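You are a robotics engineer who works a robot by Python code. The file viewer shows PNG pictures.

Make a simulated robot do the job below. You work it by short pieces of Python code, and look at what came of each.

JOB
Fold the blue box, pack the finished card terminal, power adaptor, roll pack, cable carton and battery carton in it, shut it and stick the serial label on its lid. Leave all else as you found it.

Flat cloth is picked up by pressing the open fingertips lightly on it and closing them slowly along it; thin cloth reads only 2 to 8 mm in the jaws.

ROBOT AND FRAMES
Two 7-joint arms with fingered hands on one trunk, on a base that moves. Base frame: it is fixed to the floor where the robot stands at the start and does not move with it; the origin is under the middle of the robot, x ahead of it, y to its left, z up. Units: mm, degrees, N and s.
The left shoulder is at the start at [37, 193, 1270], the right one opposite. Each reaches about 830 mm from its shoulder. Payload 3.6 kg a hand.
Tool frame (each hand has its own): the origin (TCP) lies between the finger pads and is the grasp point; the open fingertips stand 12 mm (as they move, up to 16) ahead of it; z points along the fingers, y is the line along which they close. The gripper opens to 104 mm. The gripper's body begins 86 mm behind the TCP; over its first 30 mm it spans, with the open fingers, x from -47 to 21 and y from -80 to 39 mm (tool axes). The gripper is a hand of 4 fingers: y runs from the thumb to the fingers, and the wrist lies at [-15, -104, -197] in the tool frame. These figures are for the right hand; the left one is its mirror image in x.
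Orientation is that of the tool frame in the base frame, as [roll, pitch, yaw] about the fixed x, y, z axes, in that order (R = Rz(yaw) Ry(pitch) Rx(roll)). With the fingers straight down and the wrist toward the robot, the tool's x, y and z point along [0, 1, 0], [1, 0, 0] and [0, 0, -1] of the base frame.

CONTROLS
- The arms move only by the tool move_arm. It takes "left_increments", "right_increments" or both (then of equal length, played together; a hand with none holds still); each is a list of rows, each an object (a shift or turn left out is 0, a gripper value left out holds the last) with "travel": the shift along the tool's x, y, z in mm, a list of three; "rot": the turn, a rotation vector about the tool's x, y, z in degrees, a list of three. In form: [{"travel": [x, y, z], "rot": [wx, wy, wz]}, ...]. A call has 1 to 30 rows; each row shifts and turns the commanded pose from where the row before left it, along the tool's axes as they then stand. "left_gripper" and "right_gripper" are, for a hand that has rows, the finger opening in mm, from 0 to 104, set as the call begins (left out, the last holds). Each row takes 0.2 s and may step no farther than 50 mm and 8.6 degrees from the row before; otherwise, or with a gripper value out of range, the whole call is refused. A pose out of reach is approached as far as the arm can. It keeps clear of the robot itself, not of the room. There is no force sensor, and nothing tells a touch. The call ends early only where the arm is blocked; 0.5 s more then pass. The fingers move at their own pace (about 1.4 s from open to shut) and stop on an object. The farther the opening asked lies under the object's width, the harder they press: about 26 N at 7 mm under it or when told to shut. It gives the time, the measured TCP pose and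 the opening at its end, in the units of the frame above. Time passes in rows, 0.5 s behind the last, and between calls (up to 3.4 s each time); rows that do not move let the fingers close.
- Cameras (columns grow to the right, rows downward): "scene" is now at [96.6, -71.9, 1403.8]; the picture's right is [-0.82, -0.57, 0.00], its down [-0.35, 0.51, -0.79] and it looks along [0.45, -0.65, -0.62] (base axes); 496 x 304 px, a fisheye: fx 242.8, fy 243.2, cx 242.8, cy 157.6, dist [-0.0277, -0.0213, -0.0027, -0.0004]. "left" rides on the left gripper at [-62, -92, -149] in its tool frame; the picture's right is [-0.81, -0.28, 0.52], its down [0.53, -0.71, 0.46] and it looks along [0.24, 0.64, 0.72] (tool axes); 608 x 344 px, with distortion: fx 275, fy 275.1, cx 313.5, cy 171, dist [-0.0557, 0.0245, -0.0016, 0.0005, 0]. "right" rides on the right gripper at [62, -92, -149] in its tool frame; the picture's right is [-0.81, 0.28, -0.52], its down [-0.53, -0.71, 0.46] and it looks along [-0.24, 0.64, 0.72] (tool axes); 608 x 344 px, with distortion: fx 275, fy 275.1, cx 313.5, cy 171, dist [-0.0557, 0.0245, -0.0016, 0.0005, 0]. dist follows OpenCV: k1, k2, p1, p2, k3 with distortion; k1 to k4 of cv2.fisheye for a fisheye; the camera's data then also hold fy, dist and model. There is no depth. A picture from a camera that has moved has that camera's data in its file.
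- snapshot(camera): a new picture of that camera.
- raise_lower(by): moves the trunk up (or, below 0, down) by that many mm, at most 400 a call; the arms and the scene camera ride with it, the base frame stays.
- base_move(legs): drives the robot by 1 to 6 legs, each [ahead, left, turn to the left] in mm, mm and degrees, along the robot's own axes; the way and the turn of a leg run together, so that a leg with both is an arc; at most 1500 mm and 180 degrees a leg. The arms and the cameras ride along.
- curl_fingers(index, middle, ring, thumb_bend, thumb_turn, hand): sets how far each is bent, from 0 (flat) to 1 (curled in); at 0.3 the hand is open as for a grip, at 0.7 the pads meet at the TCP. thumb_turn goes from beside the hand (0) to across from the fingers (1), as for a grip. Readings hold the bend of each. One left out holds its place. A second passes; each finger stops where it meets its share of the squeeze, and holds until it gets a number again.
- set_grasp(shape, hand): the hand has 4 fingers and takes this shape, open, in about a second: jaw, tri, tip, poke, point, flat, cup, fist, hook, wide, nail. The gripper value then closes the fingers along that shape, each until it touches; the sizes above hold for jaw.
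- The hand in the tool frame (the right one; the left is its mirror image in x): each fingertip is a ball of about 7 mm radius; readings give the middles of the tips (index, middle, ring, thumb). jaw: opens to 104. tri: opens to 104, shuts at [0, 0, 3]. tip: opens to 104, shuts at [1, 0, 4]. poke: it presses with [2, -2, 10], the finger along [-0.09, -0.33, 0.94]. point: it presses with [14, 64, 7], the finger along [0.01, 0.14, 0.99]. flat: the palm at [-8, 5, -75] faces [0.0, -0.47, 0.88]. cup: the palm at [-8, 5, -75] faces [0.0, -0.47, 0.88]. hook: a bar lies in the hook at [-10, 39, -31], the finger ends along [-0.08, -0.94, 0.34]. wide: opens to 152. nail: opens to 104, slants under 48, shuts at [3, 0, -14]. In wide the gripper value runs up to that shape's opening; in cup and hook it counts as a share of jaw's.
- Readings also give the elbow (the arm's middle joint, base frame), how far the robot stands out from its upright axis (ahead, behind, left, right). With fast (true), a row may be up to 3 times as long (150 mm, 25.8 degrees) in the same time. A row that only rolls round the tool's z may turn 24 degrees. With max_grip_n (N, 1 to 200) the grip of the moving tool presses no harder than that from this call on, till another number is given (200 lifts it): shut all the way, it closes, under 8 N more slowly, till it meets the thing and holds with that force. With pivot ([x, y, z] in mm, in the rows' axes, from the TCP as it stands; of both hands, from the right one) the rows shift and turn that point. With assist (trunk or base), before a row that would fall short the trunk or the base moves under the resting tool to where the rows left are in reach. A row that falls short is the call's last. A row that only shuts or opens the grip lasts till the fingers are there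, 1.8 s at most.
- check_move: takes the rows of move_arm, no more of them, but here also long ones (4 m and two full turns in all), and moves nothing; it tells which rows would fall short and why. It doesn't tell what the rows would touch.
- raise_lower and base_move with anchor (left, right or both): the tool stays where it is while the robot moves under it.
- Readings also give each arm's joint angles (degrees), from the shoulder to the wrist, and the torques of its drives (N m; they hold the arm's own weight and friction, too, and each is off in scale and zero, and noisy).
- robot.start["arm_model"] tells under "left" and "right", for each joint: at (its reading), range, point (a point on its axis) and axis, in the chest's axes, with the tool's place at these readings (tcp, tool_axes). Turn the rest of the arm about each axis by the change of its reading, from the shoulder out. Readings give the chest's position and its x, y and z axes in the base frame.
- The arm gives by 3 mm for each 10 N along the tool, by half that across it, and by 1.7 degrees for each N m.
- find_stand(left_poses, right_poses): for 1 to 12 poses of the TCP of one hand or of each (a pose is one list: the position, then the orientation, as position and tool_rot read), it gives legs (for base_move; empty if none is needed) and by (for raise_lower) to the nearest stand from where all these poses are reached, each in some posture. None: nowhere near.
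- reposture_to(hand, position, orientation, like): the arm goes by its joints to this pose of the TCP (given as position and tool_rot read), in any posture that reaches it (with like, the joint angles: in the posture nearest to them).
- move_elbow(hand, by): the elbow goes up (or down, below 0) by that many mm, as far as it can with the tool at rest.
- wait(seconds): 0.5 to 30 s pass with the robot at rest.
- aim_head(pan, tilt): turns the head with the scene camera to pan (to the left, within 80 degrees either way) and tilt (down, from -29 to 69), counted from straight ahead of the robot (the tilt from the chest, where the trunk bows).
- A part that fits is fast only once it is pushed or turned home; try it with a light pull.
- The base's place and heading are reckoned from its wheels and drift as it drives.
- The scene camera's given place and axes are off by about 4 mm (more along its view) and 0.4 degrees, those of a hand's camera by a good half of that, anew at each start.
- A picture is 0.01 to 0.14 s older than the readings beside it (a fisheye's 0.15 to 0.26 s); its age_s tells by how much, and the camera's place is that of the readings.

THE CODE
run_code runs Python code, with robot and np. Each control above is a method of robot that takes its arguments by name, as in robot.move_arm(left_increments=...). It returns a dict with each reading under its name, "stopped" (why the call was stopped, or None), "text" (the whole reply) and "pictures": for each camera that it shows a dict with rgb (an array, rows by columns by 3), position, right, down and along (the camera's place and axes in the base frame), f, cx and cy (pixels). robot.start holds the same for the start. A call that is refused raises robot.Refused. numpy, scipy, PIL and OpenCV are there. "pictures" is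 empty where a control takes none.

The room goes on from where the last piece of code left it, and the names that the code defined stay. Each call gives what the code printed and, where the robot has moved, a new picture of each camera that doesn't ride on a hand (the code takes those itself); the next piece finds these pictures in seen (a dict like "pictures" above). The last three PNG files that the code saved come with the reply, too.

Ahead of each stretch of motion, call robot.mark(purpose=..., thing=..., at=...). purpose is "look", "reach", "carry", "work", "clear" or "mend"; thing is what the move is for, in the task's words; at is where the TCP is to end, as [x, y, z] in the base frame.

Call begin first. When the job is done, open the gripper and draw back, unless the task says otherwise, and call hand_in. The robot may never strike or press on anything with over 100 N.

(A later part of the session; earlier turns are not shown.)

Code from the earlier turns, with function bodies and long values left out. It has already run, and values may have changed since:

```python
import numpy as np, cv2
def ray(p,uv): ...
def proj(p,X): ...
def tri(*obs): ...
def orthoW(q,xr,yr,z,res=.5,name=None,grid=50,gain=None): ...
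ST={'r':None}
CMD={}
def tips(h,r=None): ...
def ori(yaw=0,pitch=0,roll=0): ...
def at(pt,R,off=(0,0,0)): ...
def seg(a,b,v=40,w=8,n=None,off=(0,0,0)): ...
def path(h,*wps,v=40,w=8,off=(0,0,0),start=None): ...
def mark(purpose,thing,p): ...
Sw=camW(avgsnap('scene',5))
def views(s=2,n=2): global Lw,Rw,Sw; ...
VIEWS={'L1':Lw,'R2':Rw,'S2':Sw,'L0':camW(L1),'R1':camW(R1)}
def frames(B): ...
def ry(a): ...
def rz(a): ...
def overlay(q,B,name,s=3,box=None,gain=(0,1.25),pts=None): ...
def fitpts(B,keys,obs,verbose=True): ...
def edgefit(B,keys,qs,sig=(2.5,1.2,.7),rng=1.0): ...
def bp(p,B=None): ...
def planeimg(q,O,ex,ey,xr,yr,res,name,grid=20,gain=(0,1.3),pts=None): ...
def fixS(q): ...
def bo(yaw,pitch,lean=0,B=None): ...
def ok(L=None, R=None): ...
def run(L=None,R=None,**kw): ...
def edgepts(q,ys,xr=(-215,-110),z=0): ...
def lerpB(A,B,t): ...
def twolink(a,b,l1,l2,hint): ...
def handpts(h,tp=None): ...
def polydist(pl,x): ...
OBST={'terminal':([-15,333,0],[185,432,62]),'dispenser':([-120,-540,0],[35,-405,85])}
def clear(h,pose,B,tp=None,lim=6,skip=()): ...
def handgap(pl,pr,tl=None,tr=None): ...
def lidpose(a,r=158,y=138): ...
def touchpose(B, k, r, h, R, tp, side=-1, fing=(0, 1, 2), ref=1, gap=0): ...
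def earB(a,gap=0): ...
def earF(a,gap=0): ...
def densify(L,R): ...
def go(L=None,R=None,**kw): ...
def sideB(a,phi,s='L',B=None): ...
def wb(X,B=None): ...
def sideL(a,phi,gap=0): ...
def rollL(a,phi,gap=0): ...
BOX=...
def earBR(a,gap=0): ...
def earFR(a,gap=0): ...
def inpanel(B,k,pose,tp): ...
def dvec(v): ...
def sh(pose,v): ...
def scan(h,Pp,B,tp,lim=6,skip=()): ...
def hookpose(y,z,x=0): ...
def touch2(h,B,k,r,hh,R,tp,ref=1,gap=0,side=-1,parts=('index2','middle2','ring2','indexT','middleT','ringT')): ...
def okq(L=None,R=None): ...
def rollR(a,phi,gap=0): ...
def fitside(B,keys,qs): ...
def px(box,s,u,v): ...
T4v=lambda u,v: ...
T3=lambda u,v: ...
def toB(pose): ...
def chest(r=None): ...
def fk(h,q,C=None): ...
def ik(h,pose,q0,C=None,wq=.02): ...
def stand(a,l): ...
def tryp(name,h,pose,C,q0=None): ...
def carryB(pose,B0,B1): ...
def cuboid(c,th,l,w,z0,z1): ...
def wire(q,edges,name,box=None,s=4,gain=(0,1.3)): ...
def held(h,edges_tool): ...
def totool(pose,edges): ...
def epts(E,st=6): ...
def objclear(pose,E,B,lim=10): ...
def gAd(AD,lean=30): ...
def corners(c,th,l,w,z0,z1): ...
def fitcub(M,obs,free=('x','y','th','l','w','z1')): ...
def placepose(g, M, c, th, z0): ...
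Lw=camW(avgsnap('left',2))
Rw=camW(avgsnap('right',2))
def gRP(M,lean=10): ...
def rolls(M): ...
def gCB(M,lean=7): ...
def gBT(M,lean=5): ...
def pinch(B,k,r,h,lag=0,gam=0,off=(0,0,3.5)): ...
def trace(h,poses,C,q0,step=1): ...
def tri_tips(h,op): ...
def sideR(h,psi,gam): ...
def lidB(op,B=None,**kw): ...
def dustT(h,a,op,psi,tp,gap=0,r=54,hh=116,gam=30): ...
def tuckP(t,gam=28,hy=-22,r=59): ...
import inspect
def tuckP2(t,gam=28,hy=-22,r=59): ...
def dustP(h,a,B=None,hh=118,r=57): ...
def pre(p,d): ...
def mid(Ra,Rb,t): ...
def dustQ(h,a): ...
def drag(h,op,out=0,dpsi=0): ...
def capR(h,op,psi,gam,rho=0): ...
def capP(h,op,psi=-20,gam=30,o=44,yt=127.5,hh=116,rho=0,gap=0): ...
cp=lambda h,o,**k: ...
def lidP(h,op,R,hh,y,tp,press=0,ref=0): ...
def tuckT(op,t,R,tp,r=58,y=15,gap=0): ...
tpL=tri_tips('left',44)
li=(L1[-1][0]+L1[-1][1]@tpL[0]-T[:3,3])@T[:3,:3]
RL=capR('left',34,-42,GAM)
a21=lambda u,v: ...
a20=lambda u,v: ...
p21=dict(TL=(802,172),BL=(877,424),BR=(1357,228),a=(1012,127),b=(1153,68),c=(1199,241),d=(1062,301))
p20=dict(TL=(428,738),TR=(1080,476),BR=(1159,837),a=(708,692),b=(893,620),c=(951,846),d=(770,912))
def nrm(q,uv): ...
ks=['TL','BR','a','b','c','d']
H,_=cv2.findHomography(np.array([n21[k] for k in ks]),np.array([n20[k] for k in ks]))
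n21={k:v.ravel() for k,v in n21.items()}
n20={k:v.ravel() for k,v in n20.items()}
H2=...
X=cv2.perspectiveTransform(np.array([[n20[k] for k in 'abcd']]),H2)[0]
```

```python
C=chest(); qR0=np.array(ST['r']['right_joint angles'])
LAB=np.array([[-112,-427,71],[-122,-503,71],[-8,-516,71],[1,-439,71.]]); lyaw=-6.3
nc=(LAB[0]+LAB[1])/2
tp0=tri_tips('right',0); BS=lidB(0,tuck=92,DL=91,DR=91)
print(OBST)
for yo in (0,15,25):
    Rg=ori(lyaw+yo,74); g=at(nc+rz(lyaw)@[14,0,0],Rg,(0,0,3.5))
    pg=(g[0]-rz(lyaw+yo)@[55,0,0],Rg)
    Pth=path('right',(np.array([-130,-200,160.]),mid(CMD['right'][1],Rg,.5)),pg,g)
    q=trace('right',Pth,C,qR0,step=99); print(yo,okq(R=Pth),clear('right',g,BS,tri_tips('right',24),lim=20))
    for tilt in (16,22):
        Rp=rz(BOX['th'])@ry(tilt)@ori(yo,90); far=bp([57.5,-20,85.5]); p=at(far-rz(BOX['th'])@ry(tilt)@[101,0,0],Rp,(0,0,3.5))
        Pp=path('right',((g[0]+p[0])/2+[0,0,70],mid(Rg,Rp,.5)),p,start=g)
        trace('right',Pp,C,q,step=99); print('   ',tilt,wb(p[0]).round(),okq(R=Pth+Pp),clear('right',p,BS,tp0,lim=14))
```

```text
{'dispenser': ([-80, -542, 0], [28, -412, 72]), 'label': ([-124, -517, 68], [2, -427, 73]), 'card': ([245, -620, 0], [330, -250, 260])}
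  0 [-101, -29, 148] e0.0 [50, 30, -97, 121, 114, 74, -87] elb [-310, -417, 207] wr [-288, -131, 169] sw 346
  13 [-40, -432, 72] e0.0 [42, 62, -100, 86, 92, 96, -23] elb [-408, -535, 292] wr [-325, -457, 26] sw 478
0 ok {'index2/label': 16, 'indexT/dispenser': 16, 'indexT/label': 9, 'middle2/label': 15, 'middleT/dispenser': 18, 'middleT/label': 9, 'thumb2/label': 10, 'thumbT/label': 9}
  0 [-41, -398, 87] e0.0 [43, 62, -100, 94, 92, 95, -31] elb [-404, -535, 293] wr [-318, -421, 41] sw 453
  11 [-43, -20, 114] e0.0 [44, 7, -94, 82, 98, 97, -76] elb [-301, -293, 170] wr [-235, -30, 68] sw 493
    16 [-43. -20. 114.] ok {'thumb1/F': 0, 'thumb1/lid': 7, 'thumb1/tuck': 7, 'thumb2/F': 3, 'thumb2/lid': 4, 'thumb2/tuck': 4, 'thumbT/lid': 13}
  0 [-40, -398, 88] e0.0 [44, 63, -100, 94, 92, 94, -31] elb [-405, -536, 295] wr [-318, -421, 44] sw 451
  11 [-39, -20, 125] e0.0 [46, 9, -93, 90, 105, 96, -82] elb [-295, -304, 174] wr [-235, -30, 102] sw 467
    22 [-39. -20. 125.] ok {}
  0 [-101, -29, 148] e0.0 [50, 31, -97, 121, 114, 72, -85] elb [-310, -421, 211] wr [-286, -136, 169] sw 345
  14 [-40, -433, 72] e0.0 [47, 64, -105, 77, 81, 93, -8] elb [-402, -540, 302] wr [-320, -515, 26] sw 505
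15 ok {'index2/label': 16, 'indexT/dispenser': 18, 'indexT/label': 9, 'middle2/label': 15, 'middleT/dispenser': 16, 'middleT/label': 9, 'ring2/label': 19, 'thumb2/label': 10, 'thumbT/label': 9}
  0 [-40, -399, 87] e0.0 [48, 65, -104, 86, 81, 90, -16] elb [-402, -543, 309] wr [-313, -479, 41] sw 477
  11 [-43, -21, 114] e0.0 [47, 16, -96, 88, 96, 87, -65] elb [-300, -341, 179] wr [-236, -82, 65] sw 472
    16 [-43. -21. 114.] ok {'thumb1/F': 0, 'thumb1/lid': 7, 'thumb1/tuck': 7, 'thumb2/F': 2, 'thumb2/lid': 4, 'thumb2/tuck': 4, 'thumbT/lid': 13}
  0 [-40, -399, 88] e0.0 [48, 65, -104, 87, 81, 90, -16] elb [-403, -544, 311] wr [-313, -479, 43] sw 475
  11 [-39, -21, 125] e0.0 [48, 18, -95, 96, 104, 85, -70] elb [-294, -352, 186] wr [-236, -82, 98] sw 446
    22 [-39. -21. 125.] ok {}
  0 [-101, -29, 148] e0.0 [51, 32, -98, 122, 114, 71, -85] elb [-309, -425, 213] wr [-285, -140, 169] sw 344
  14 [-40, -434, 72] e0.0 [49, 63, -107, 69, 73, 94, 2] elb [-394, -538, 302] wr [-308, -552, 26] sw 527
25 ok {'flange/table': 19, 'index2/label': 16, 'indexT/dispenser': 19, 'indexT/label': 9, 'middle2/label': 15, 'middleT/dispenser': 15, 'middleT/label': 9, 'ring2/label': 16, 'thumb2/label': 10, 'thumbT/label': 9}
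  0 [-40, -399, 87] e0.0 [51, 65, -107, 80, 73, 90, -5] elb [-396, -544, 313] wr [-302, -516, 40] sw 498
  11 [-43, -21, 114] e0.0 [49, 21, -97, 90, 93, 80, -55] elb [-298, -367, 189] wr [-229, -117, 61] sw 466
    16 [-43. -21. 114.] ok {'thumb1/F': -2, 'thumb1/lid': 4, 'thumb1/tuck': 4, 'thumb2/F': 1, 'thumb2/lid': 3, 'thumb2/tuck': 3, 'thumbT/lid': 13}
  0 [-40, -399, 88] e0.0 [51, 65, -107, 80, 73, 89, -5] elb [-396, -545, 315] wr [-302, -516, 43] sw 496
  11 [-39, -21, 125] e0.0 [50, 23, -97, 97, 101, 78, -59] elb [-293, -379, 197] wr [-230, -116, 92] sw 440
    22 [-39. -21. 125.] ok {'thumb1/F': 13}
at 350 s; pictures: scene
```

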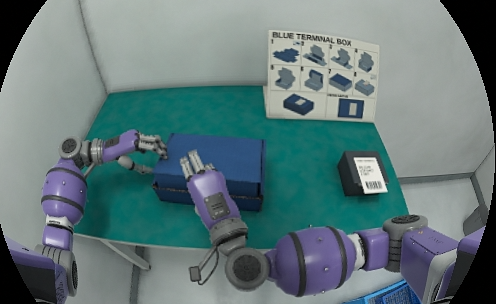

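```python
YO=10
Rg=ori(lyaw+YO,74); g=at(nc+rz(lyaw)@[14,0,0],Rg,(0,0,3.5)); pg=(g[0]-rz(lyaw+YO)@[48,0,0]+[0,0,4],Rg)
Pth=path('right',(np.array([-125,-170,150.]),mid(CMD['right'][1],Rg,.4)),(np.array([-165,-390,100.]),mid(CMD['right'][1],Rg,.9)),pg,v=42)
scan('right',Pth,lidB(8,tuck=95,DL=91,DR=91),tri_tips('right',50),lim=14)
L5=[lidP('left',op,RL,li[0],li[1],tpL) for op in (8,4.5,1.5,-1,-3,-4.5)]
print(len(Pth),okq(L=L5,R=Pth))
mark('work','lid of the blue box',L5[-1][0])
go(L=L5,R=Pth,rg=32)
views(n=3)
B1=edgefit(lidB(0,DL=91,DR=91,tuck=92),['lid','x','y','th','B','F'],[Sw,Lw],sig=(2,1.2,.7))
T=frames(B1)['lid']; print(((tips('left')-T[:3,3])@T[:3,:3]).round(1).tolist())
overlay(Sw,None,'a.png',3);overlay(Lw,None,'b.png',2);overlay(Rw,None,'c.png',2,gain=(0,1.))
```

```text
13 ok
left tcp [18.2 82.3 72.9] meas-cmd [0.3 0.1 6.7] rot err 1.8 open 44.3 elbow [-282.3  252.7  191.3] 
   tips [[17.9, 56.2, 89.2], [34.2, 59.5, 87.8], [38.8, 129.2, 106.9], [10.7, 102.0, 50.9]] 
   q [30.7, 28.5, 2.9, 69.9, 104.3, -84.3, -83.0] tau [4.0, 5.4, 2.3, 0.14, -3.07, 0.02, 0.19]
right tcp [-153.8 -469.7   78.4] meas-cmd [0.5 0.2 2.4] rot err 0.1 open 32.7 elbow [-426.5 -547.8  311.1] 
   tips [[-144.6, -460.4, 99.2], [-143.0, -477.5, 100.1], [-208.5, -498.8, 87.0], [-158.0, -469.7, 54.2]] 
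   q [40.6, 67.2, -104.2, 84.6, 82.3, 98.3, -14.9] tau [3.72, 10.94, 2.26, 0.21, -0.36, 0.79, 0.14]
{'lid': 91.8, 'x': 27.5, 'y': -52.4, 'th': -12.9, 'B': 89.3, 'F': 87.2}
[[121.0, 103.7, -8.5], [105.9, 110.6, -6.8], [116.6, 179.6, -26.1], [139.0, 146.7, 29.5]]
at 353 s; pictures: scene, a.png, b.png, c.png
```

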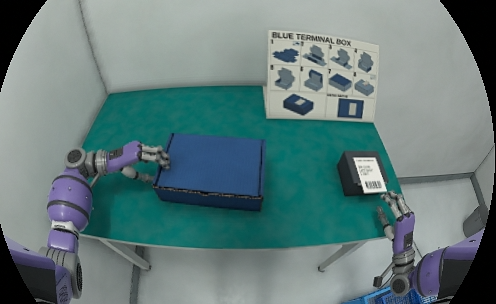

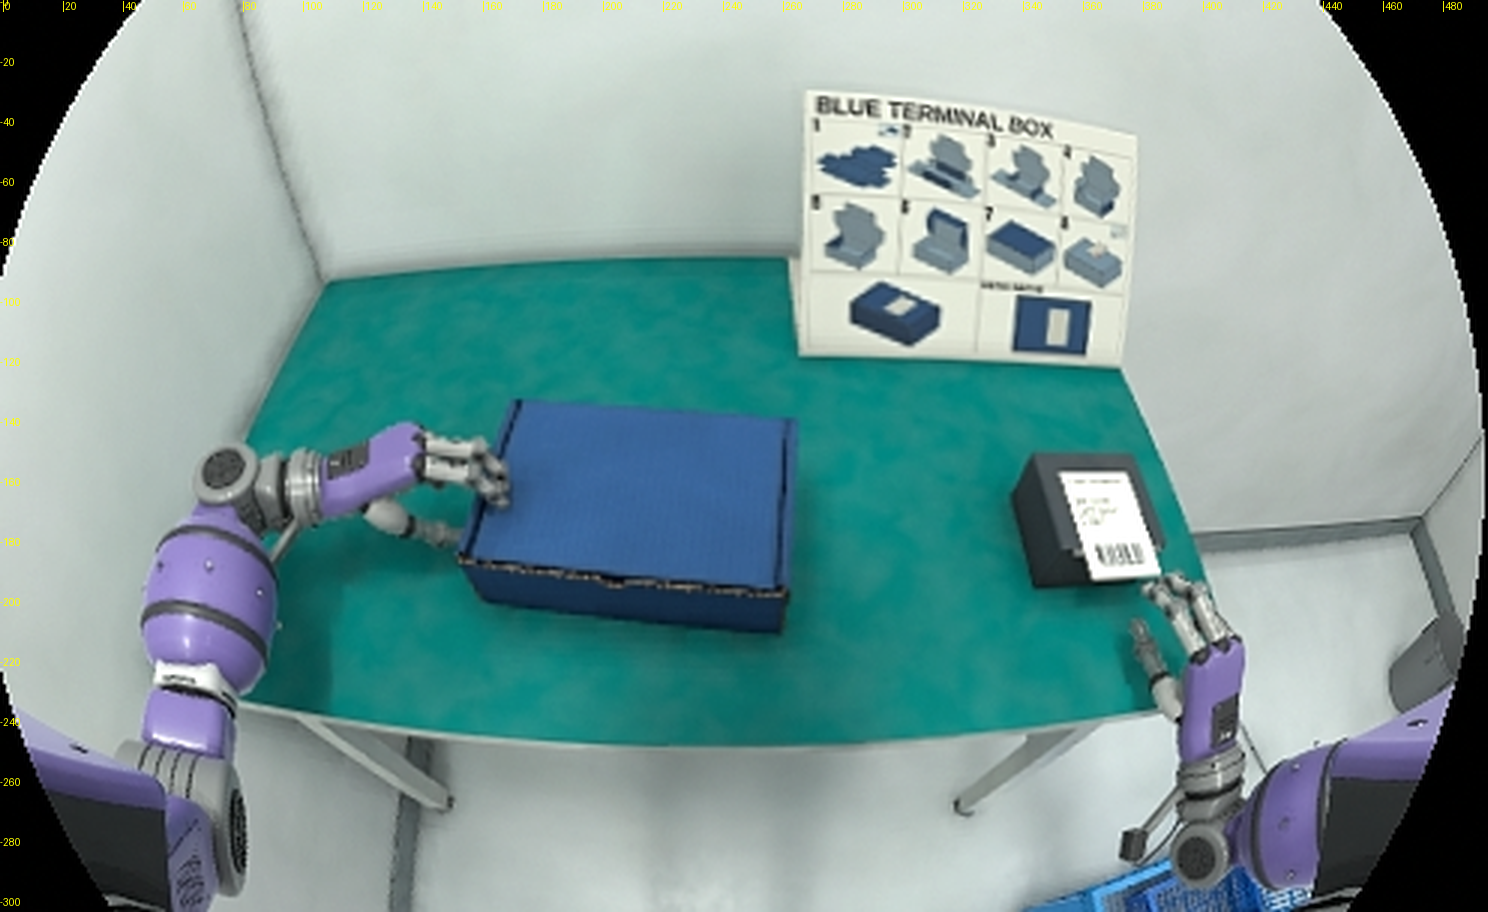

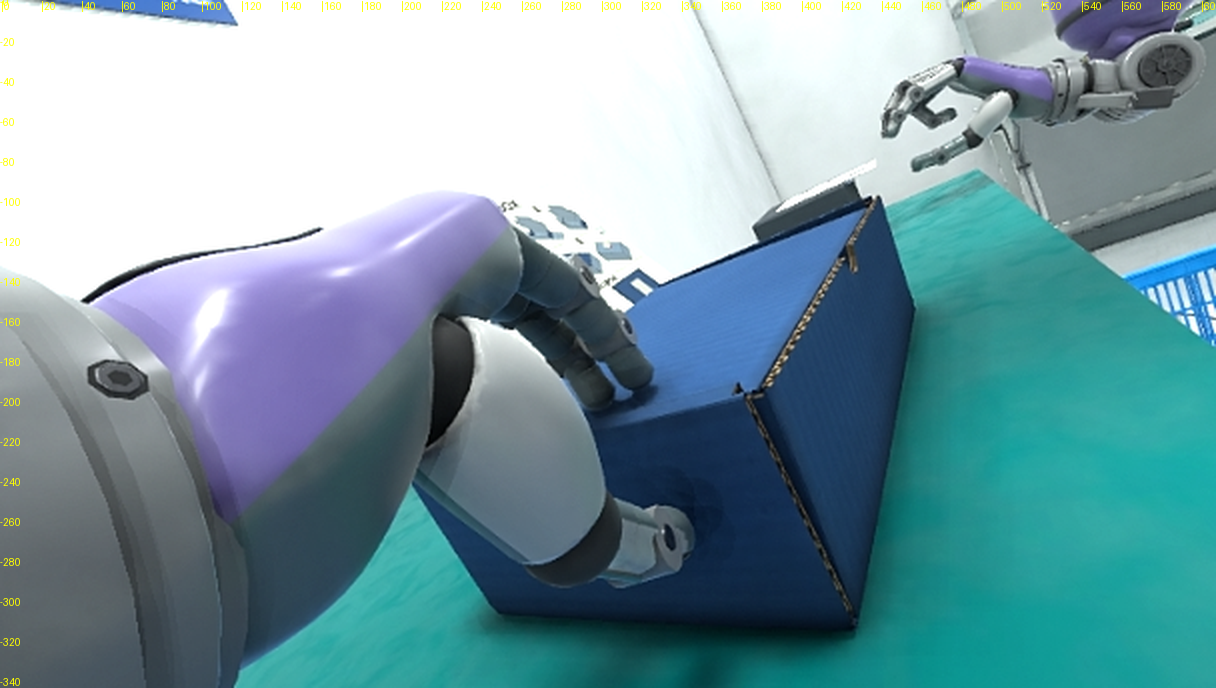

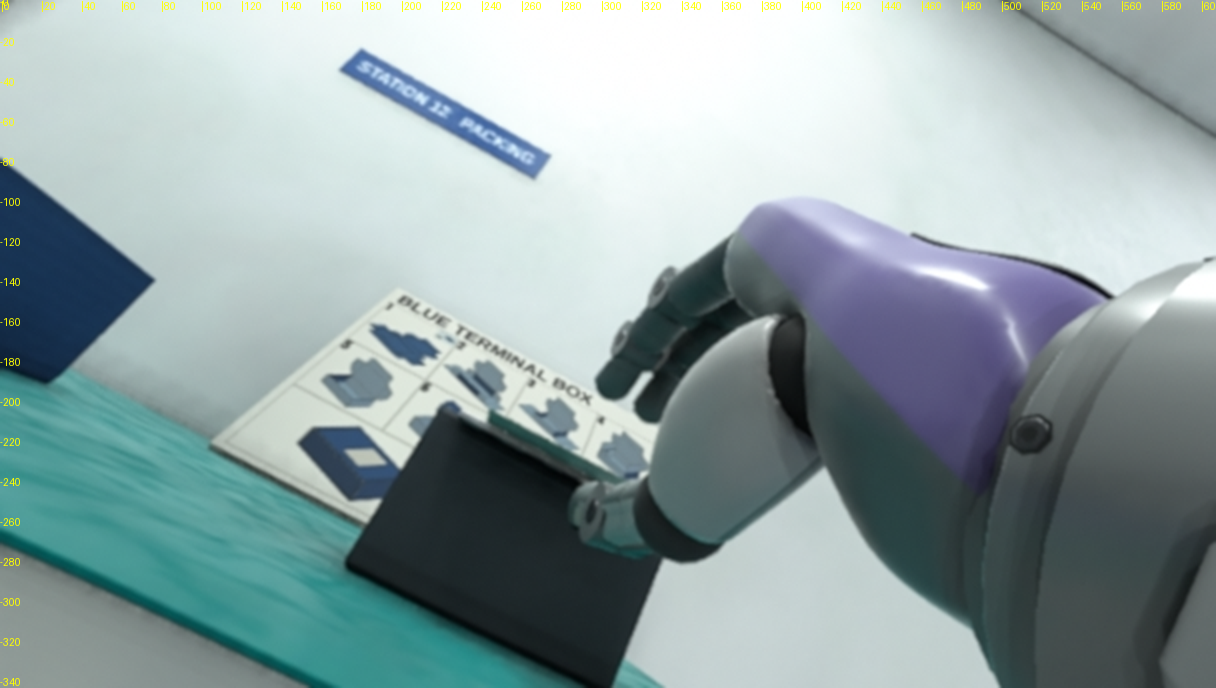

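```python
VIEWS['R22']=Rw; VIEWS['L22']=Lw; VIEWS['S22']=Sw
overlay(Sw,None,'a.png',12,box=(335,145,415,215),gain=(0,1.0),pts=LAB)
overlay(Lw,None,'b.png',12,box=(370,45,490,125),gain=(0,1.0),pts=LAB)
overlay(Rw,None,'c.png',9,box=(205,170,345,280),gain=(0,1.5),pts=LAB)
```

```text
at 353 s; pictures: a.png, b.png, c.png
```

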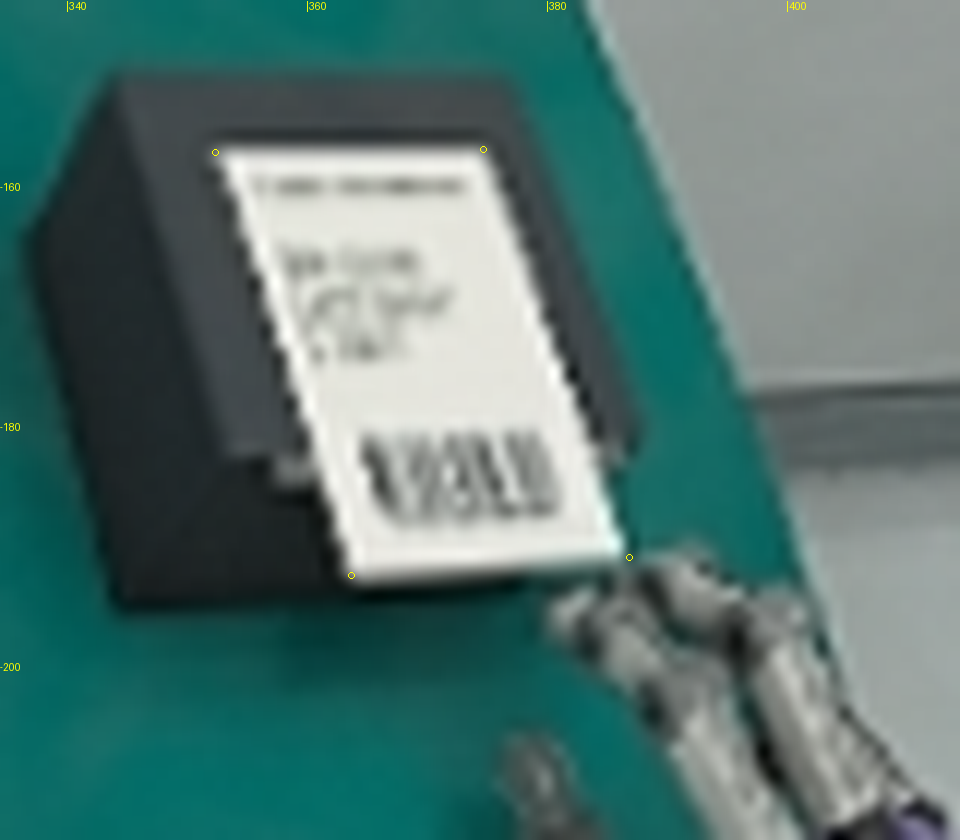

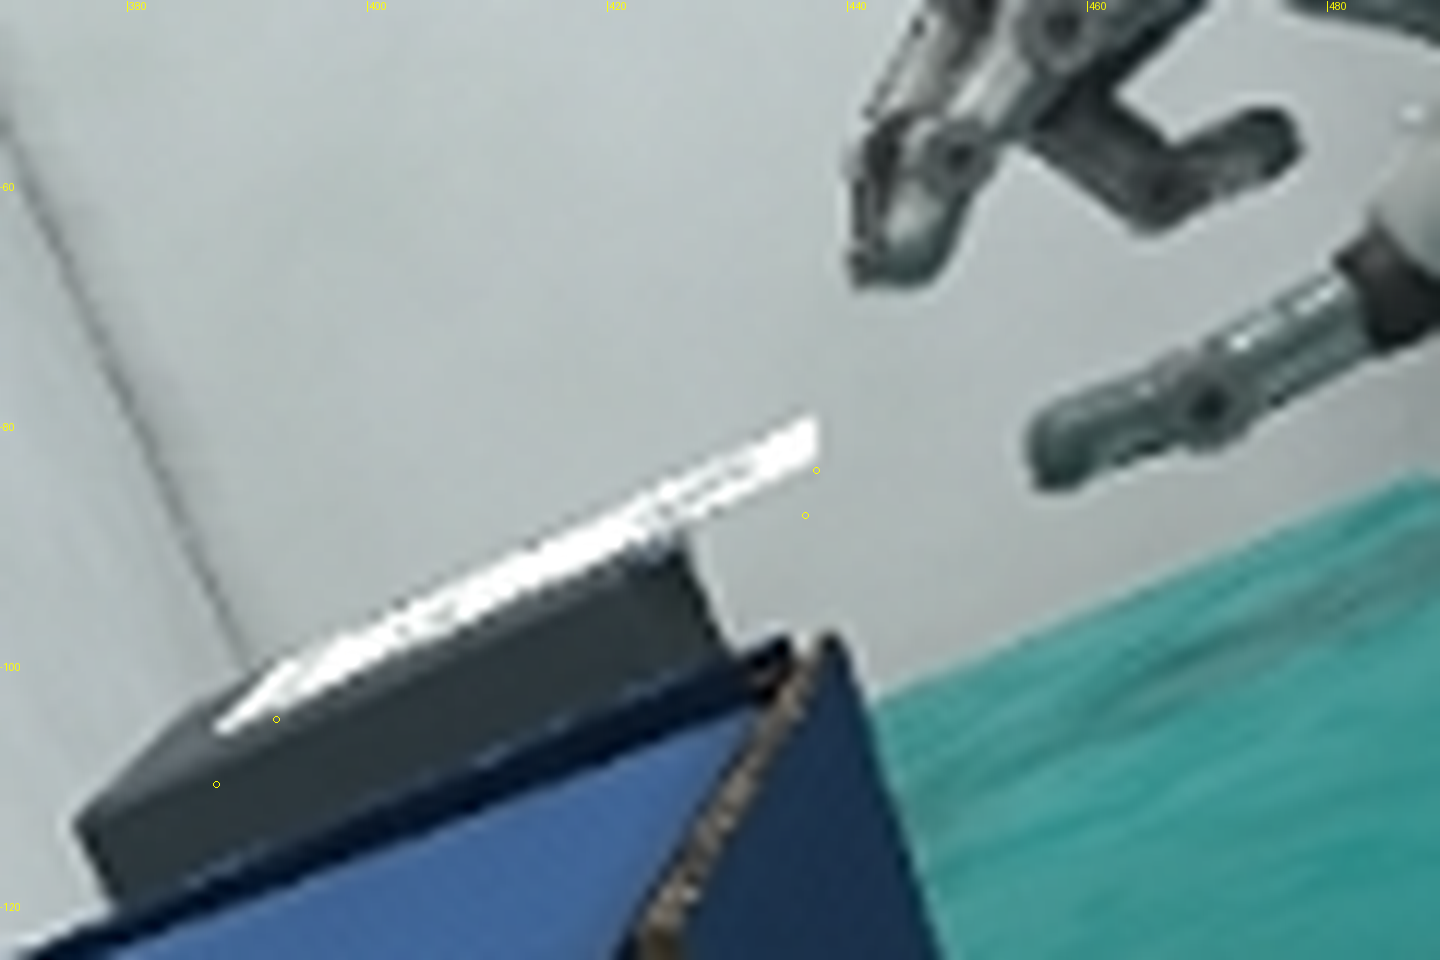

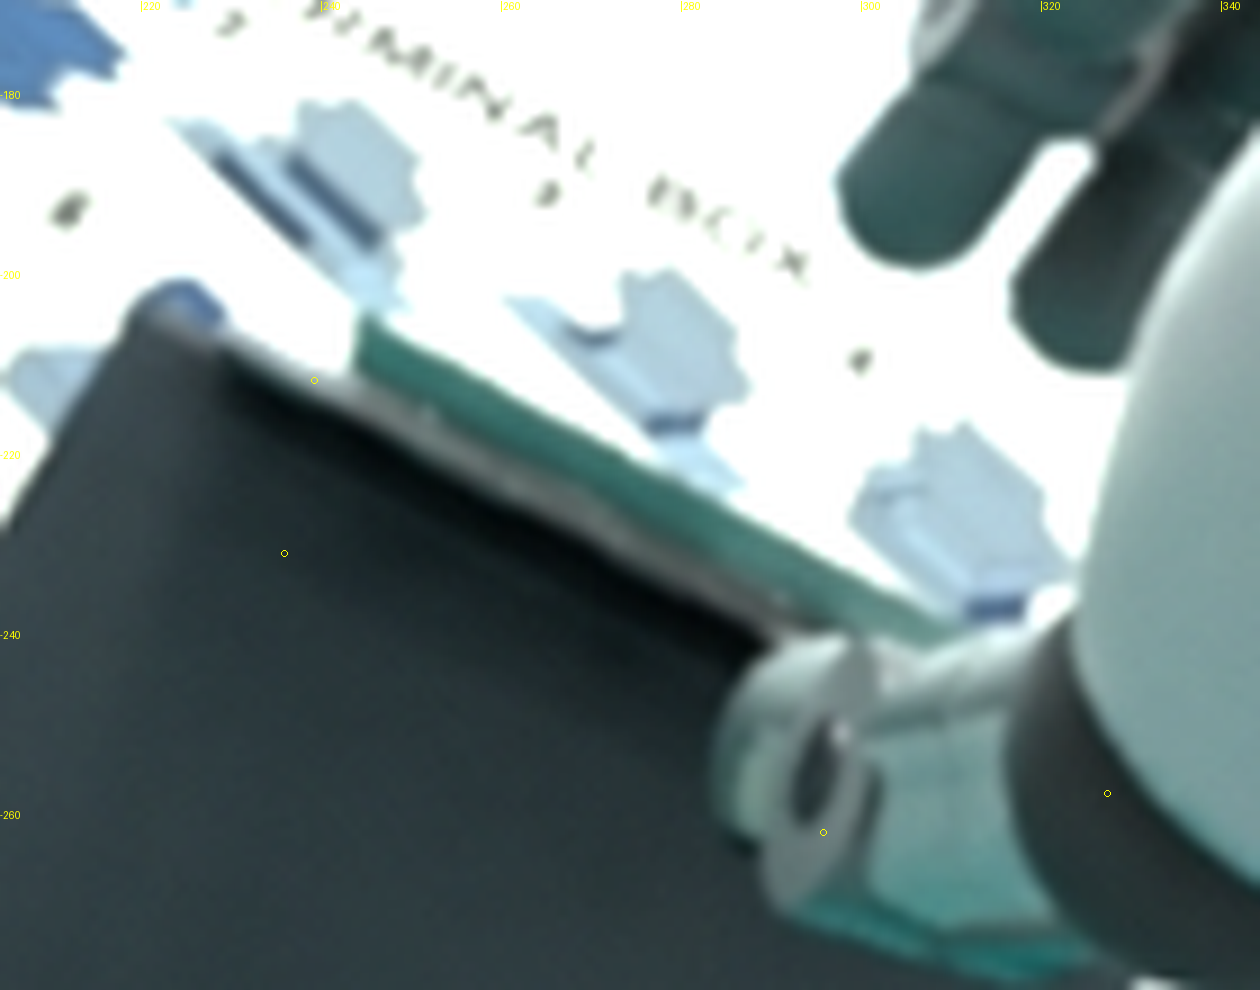

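```python
u=lambda x,y,s,o:((x+.5)/s-.5+o[0],(y+.5)/s-.5+o[1])
S_=lambda x,y:(Sw,u(x,y,12,(335,145))); L_=lambda x,y:(Lw,u(x,y,12,(370,45))); R_=lambda x,y:(Rw,u(x,y,9,(205,170)))
print('NL',tri(S_(349,583),L_(818,456),R_(364,311))); print('NL SR',tri(S_(349,583),R_(364,311))); print('NL LR',tri(L_(818,456),R_(364,311)))
print('NR',tri(S_(630,565),L_(815,414))); print('FL',tri(S_(218,147),L_(213,733))); print('FR',tri(S_(487,145),L_(285,659)))
# the right hand's own tips as a check of the cameras
print('thumb',tri(S_(535,768),L_(1063,452)),tips('right')[3]); print('thumb px',proj(Lw,tips('right')),u(1063,452,12,(370,45)),u(900,252,12,(370,45)),proj(Sw,tips('right')),u(535,768,12,(335,145)))
print(proj(Rw,tips('right')),u(915,195,9,(205,170)),u(1090,300,9,(205,170)),u(800,750,9,(205,170)))
print(Rw['position'])
```

```text
NL (array([-116.7, -424.8,   77.7]), array([3.2, 2.2, 2.7]))
NL SR (array([-115.7, -425.3,   76. ]), array([2.6, 2.6]))
NL LR (array([-117.3, -427.5,   78.4]), array([1.3, 1.3]))
NR (array([-126.4, -494.6,   81. ]), array([1.7, 1.7]))
FL (array([  -3.5, -433.8,   80.5]), array([0.7, 0.7]))
FR (array([ -15.1, -507.4,   82.7]), array([0.3, 0.3]))
thumb (array([-159.3, -465. ,   57.4]), array([1., 1.])) [-158.  -469.7   54.2]
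thumb px [[445.1  67.8]
 [443.2  67.9]
 [473.8  58.9]
 [458.2  83.7]] (458.125, 82.20833333333334) (444.5416666666667, 65.54166666666667) [[383.  195.7]
 [387.9 193.8]
 [400.3 217. ]
 [379.7 208. ]] (379.125, 208.54166666666669)
[[306.8 194.1]
 [326.1 205. ]
 [401.8 226. ]
 [296.5 259.1]] (306.22222222222223, 191.22222222222223) (325.6666666666667, 202.88888888888889) (293.44444444444446, 252.88888888888889)
[-325.5 -419.1   31.8]
at 353 s; pictures: none, as the robot has not moved
```

```python
BOX.update(x=27.8,y=-52.8,th=-12.8,B=89.3,F=87.2,lid=91.5,tuck=92,DL=91,DR=91)
nc=np.array([-120.5,-465.5,75.0]); lyaw=-5.6
Rg=ori(lyaw+YO,74); g=at(nc+rz(lyaw)@[14.5,0,0],Rg,(0,0,3.5))
RLp=bo(-75,24)
tpL0=tri_tips('left',0)
hold=at(bp([48,-20,85+7+4]),RLp,tpL0[3]); wait=sh(hold,[-8,65,45])
up=sh(CMD['left'],[0,4,30]); up2=(bp([-28,122,142]),mid(RL,RLp,.25))
LP=seg(CMD['left'],up,n=2)+path('left',up2,wait,start=up,v=30)
scan('left',LP[1:],BOX,tri_tips('left',40),lim=6)
RP=seg(CMD['right'],g,n=4)
print(len(LP),okq(L=LP+[hold],R=RP)); trace('left',LP+[hold],chest(),ST['r']['left_joint angles'],step=3)
print(clear('left',hold,BOX,tpL0,lim=15))
```

```text
8 ok
  0 [-40, 131, 81] e0.0 [31, 30, 2, 72, 104, -84, -80] elb [-283, 258, 194] wr [4, 290, 167] sw 520
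  3 [-28, 122, 142] e0.0 [35, 32, 1, 82, 102, -84, -69] elb [-268, 269, 208] wr [20, 273, 241] sw 492
  6 [24, 60, 146] e0.0 [48, 27, -12, 78, 90, -83, -68] elb [-212, 229, 223] wr [70, 184, 274] sw 503
  8 [50, -26, 102] e0.0 [51, 17, -20, 72, 82, -76, -70] elb [-196, 174, 216] wr [79, 87, 239] sw 521
{'indexT/lid': 10, 'middleT/lid': 9, 'thumb2/lid': 14, 'thumbT/lid': 5}
at 353 s; pictures: scene
```

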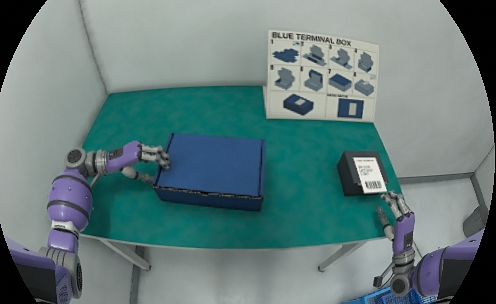

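```python
RP=seg(CMD['right'],g,n=5)
mark('reach','serial label',g[0])
go(L=LP,R=RP,rg=24)
views(n=3)
B1=edgefit(BOX,['lid','x','y','th','B','F'],[Sw,Lw],sig=(2,1.2,.7))
overlay(Sw,None,'a.png',3);overlay(Lw,B1,'b.png',2);overlay(Rw,None,'c.png',2,gain=(0,1.2))
```

```text
left tcp [ 78.3 -23.1 146.3] meas-cmd [ 1.3  0.5 -0.6] rot err 0.1 open 43.8 elbow [-191.6  214.7  229.6] 
   tips [[71.6, -52.0, 154.1], [88.1, -50.7, 154.0], [102.0, 7.6, 194.1], [77.1, 3.1, 130.6]] 
   q [51.9, 24.2, -15.4, 75.5, 87.0, -83.1, -68.0] tau [18.57, 2.83, 5.41, 3.76, 1.12, 0.1, 0.24]
right tcp [-106.3 -465.4   74.9] meas-cmd [ 3.1  1.8 -1.1] rot err 0.2 open 21.3 elbow [-409.9 -541.1  303.7] 
   tips [[-98.3, -456.2, 91.3], [-96.0, -473.5, 92.6], [-159.5, -494.2, 82.2], [-109.3, -466.3, 54.3]] 
   q [43.8, 64.1, -101.3, 81.0, 83.1, 92.6, -13.1] tau [4.24, 10.26, 2.72, 0.39, -0.44, 1.01, 0.14]
{'lid': 85.1, 'x': 30.2, 'y': -54.3, 'th': -12.9, 'B': 93.3, 'F': 90.8}
at 356 s; pictures: scene, a.png, b.png, c.png
```

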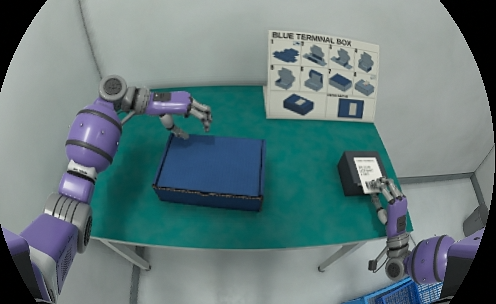

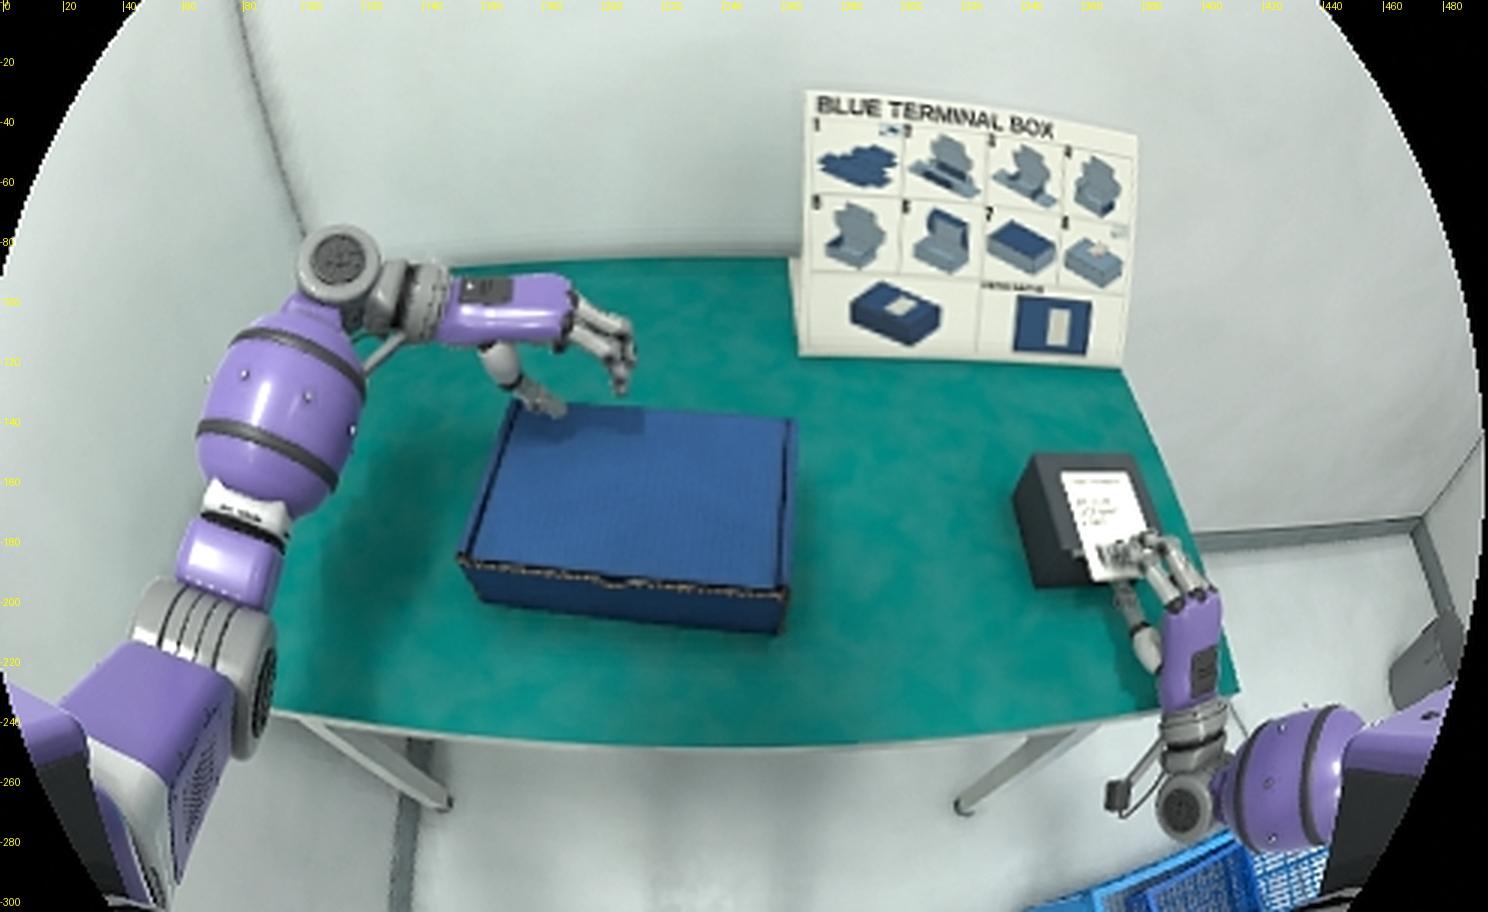

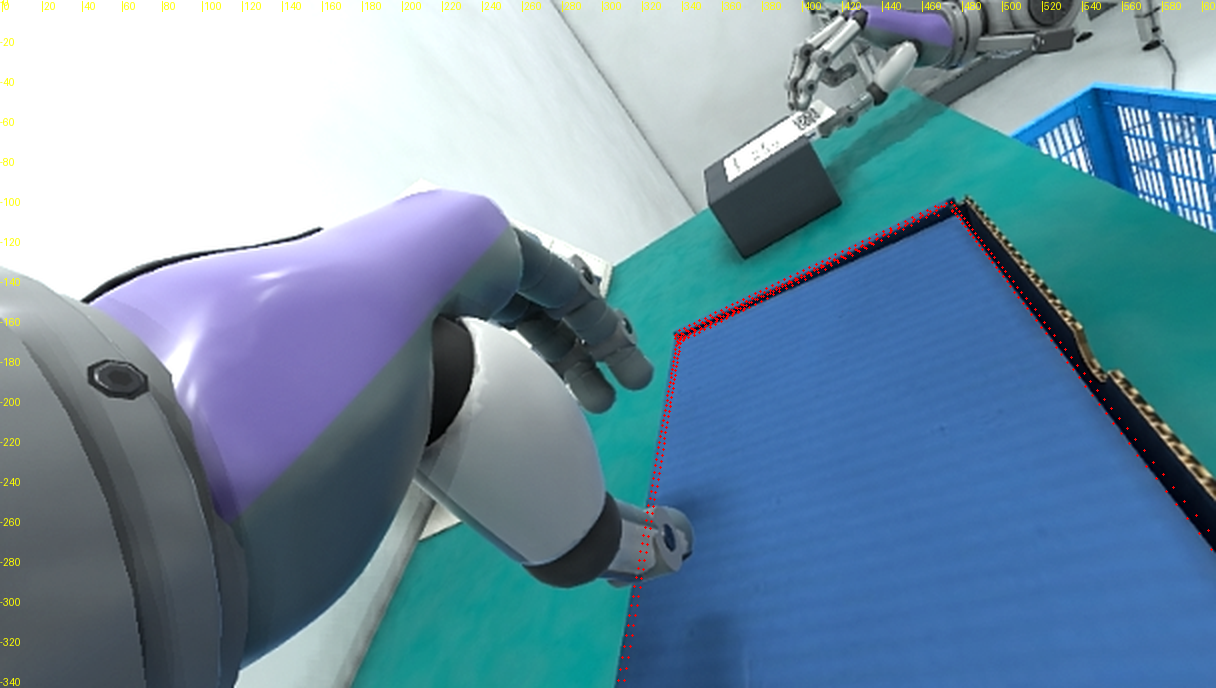

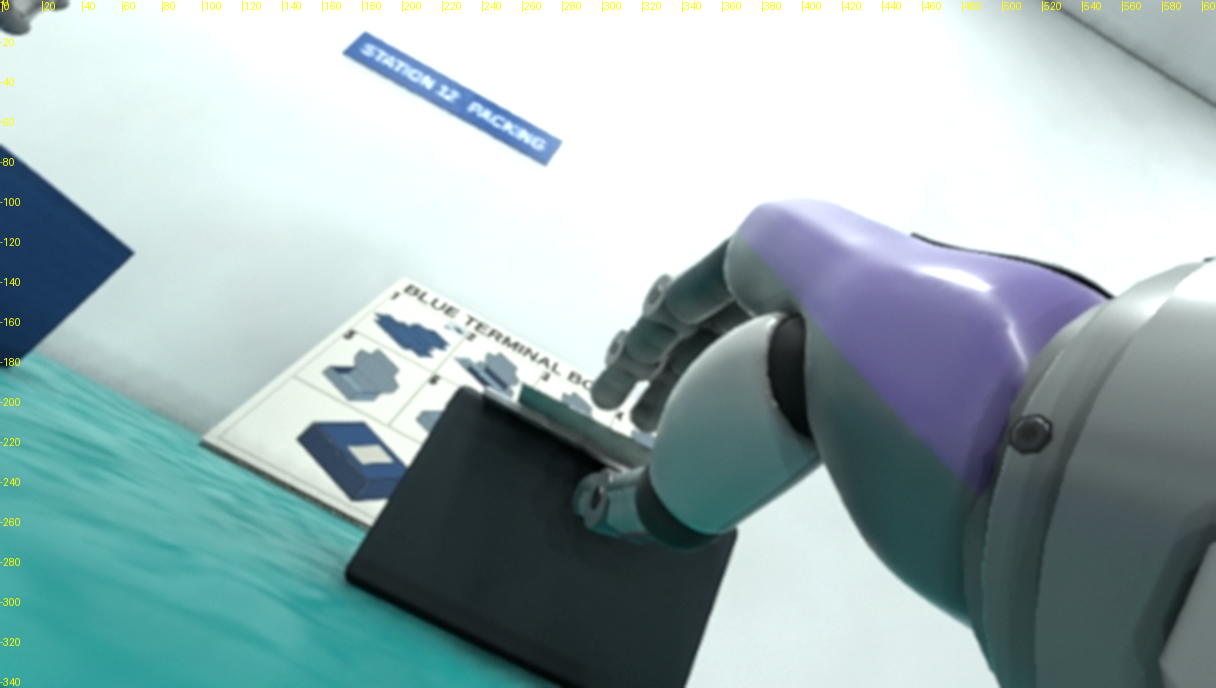

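```python
go(R=[sh(g,[0,0,1])]*6,rg=0)
views(n=2)
overlay(Sw,None,'a.png',9,box=(325,140,425,235),gain=(0,1.0))
overlay(Lw,None,'b.png',9,box=(340,10,480,135),gain=(0,1.0))
overlay(Rw,None,'c.png',6,box=(200,140,380,290),gain=(0,1.5))
```

```text
right tcp [-108.6 -466.4   77.4] meas-cmd [0.8 0.7 0.4] rot err 0.2 open 0.0 elbow [-408.7 -538.9  302.5] 
   tips [[-104.2, -457.0, 80.5], [-104.9, -476.8, 81.0], [-167.8, -496.7, 87.3], [-107.3, -465.8, 70.8]] 
   q [43.8, 64.4, -101.2, 81.4, 83.1, 92.6, -13.2] tau [3.52, 9.42, 2.44, 0.71, -0.6, 0.7, 0.14]
at 358 s; pictures: scene, a.png, b.png, c.png
```

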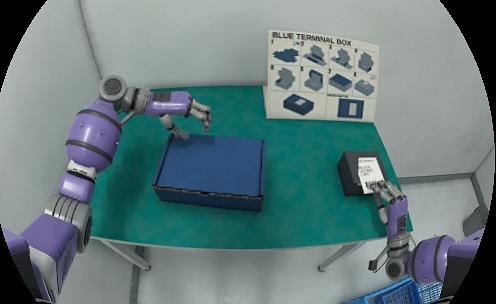

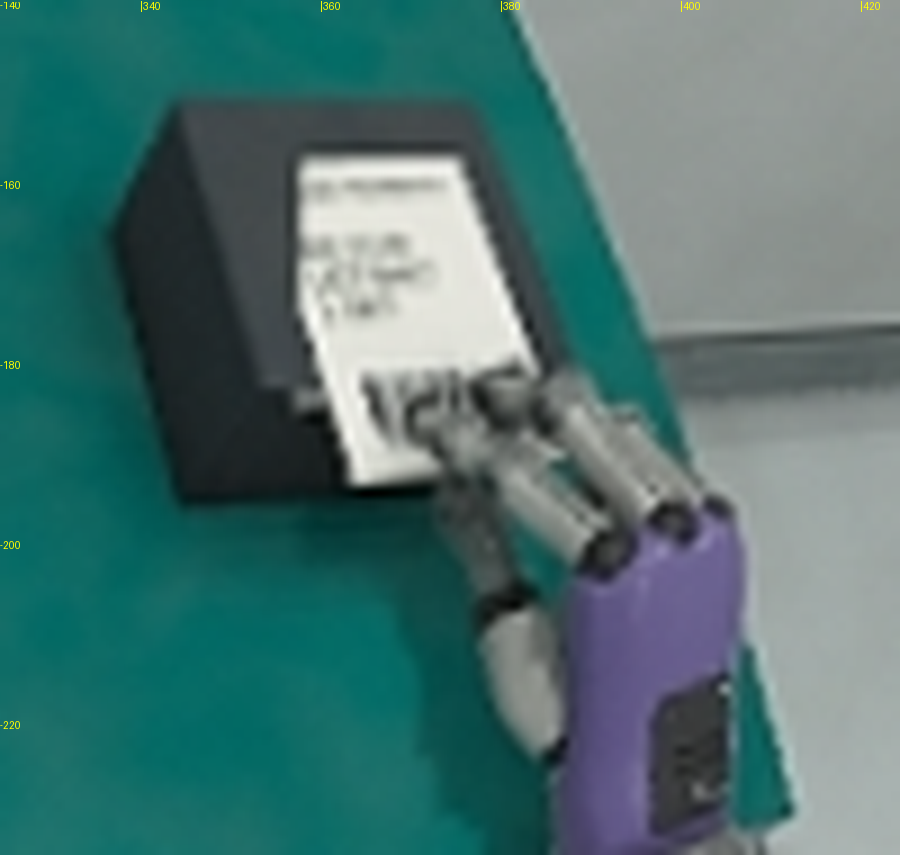

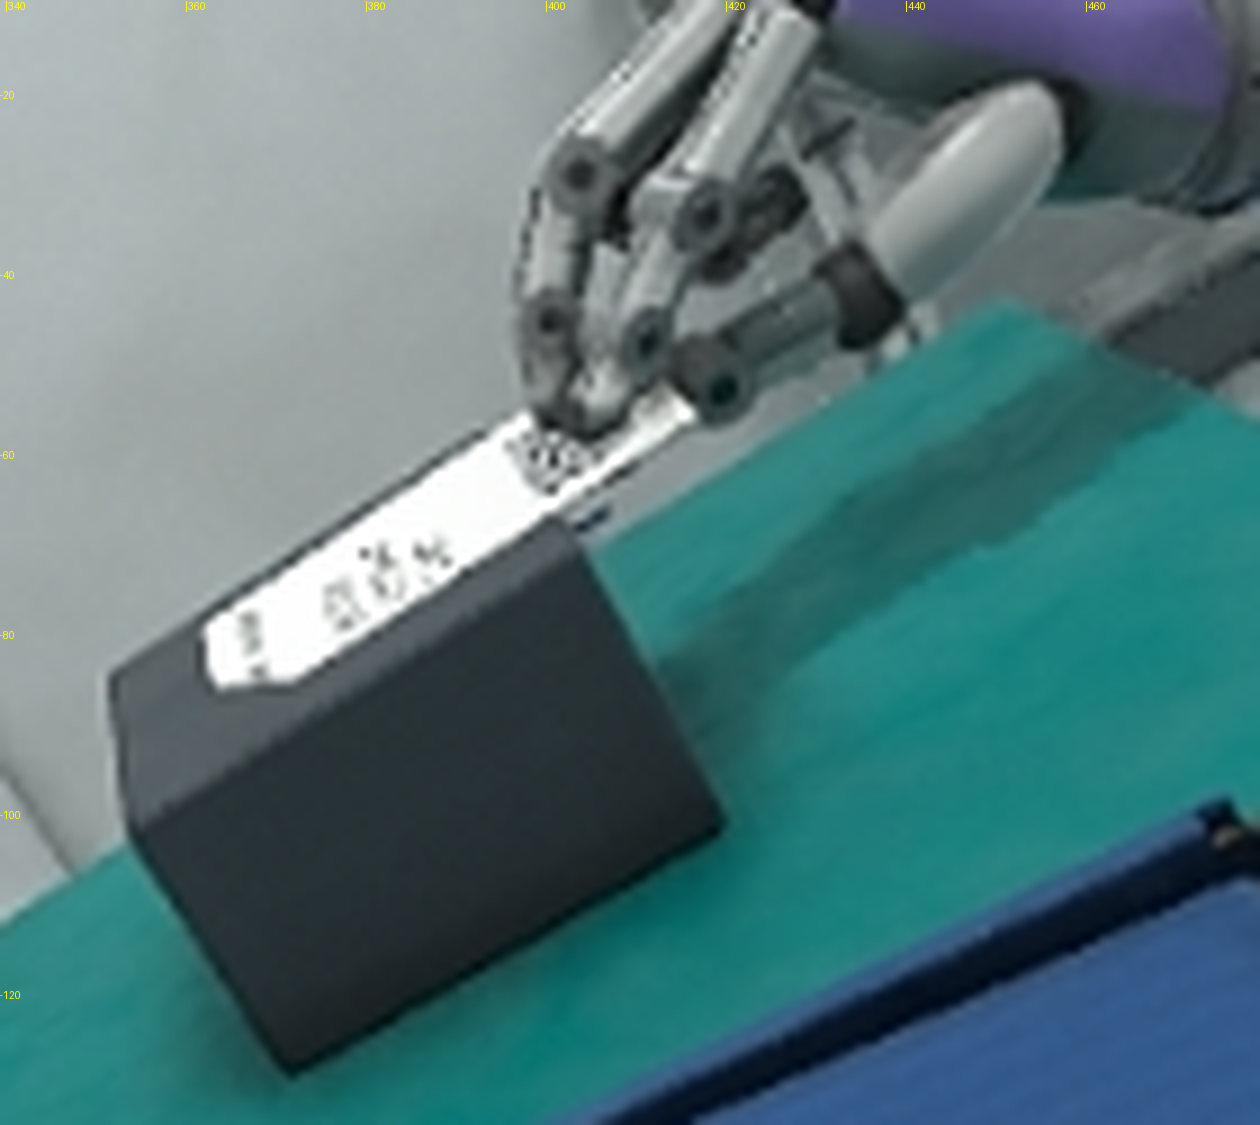

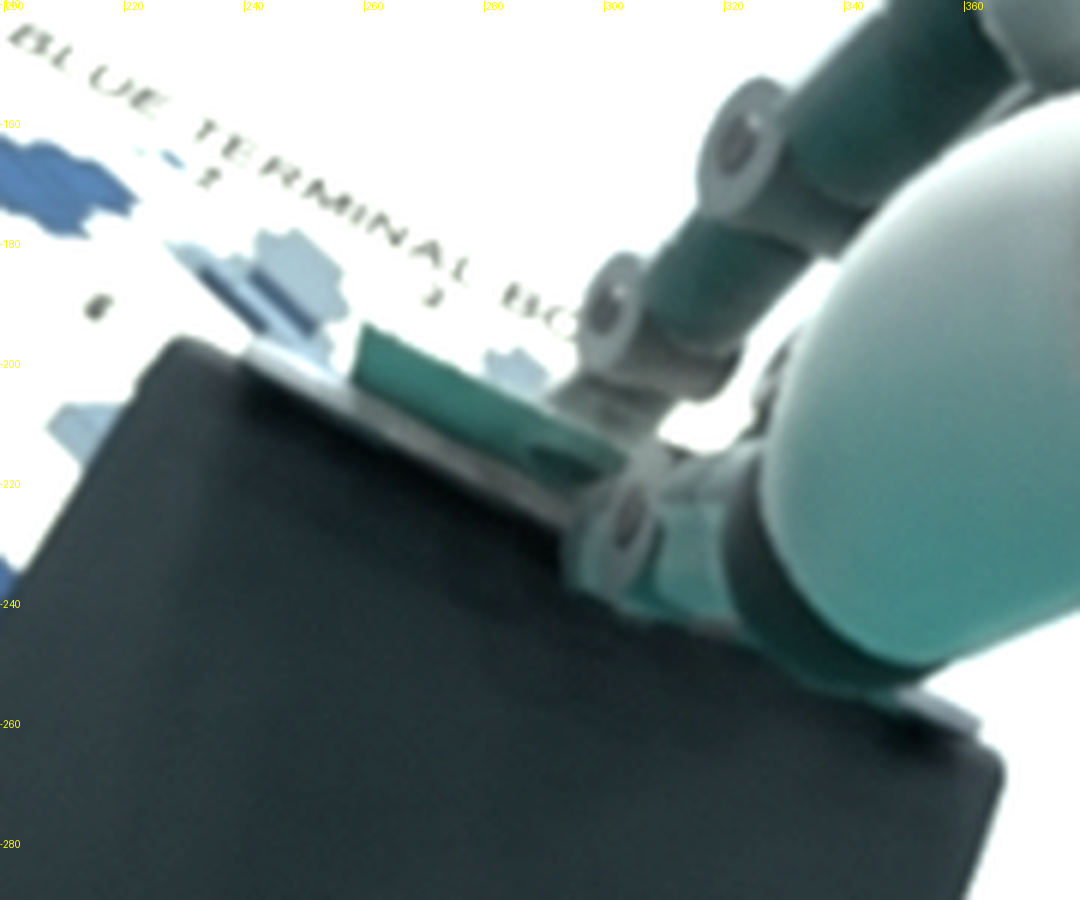

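```python
c0=CMD['right']
PP=[(c0[0]+np.array(d,float),c0[1]) for d in ([-1,0,4],[-3,0,10],[-6,1,19],[-9,3,31],[-11,8,46],[-11,18,62])]
mark('carry','serial label',PP[-1][0])
go(R=PP)
views(n=2)
overlay(Sw,None,'a.png',8,box=(315,125,435,235),gain=(0,1.0))
overlay(Lw,None,'b.png',8,box=(320,0,480,135),gain=(0,1.0))
overlay(Rw,None,'c.png',2,gain=(0,1.3))
```

```text
right tcp [-119.  -448.1  141. ] meas-cmd [1.4 1.  2. ] rot err 0.2 open 0.0 elbow [-429.9 -565.7  355.2] 
   tips [[-114.4, -440.8, 143.4], [-114.0, -459.5, 143.7], [-180.4, -478.4, 155.4], [-117.2, -448.9, 135.5]] 
   q [48.0, 75.7, -102.5, 100.9, 81.9, 88.5, -20.9] tau [3.89, 9.74, 3.43, 1.04, -0.57, 0.87, 0.16]
at 359 s; pictures: scene, a.png, b.png, c.png
```

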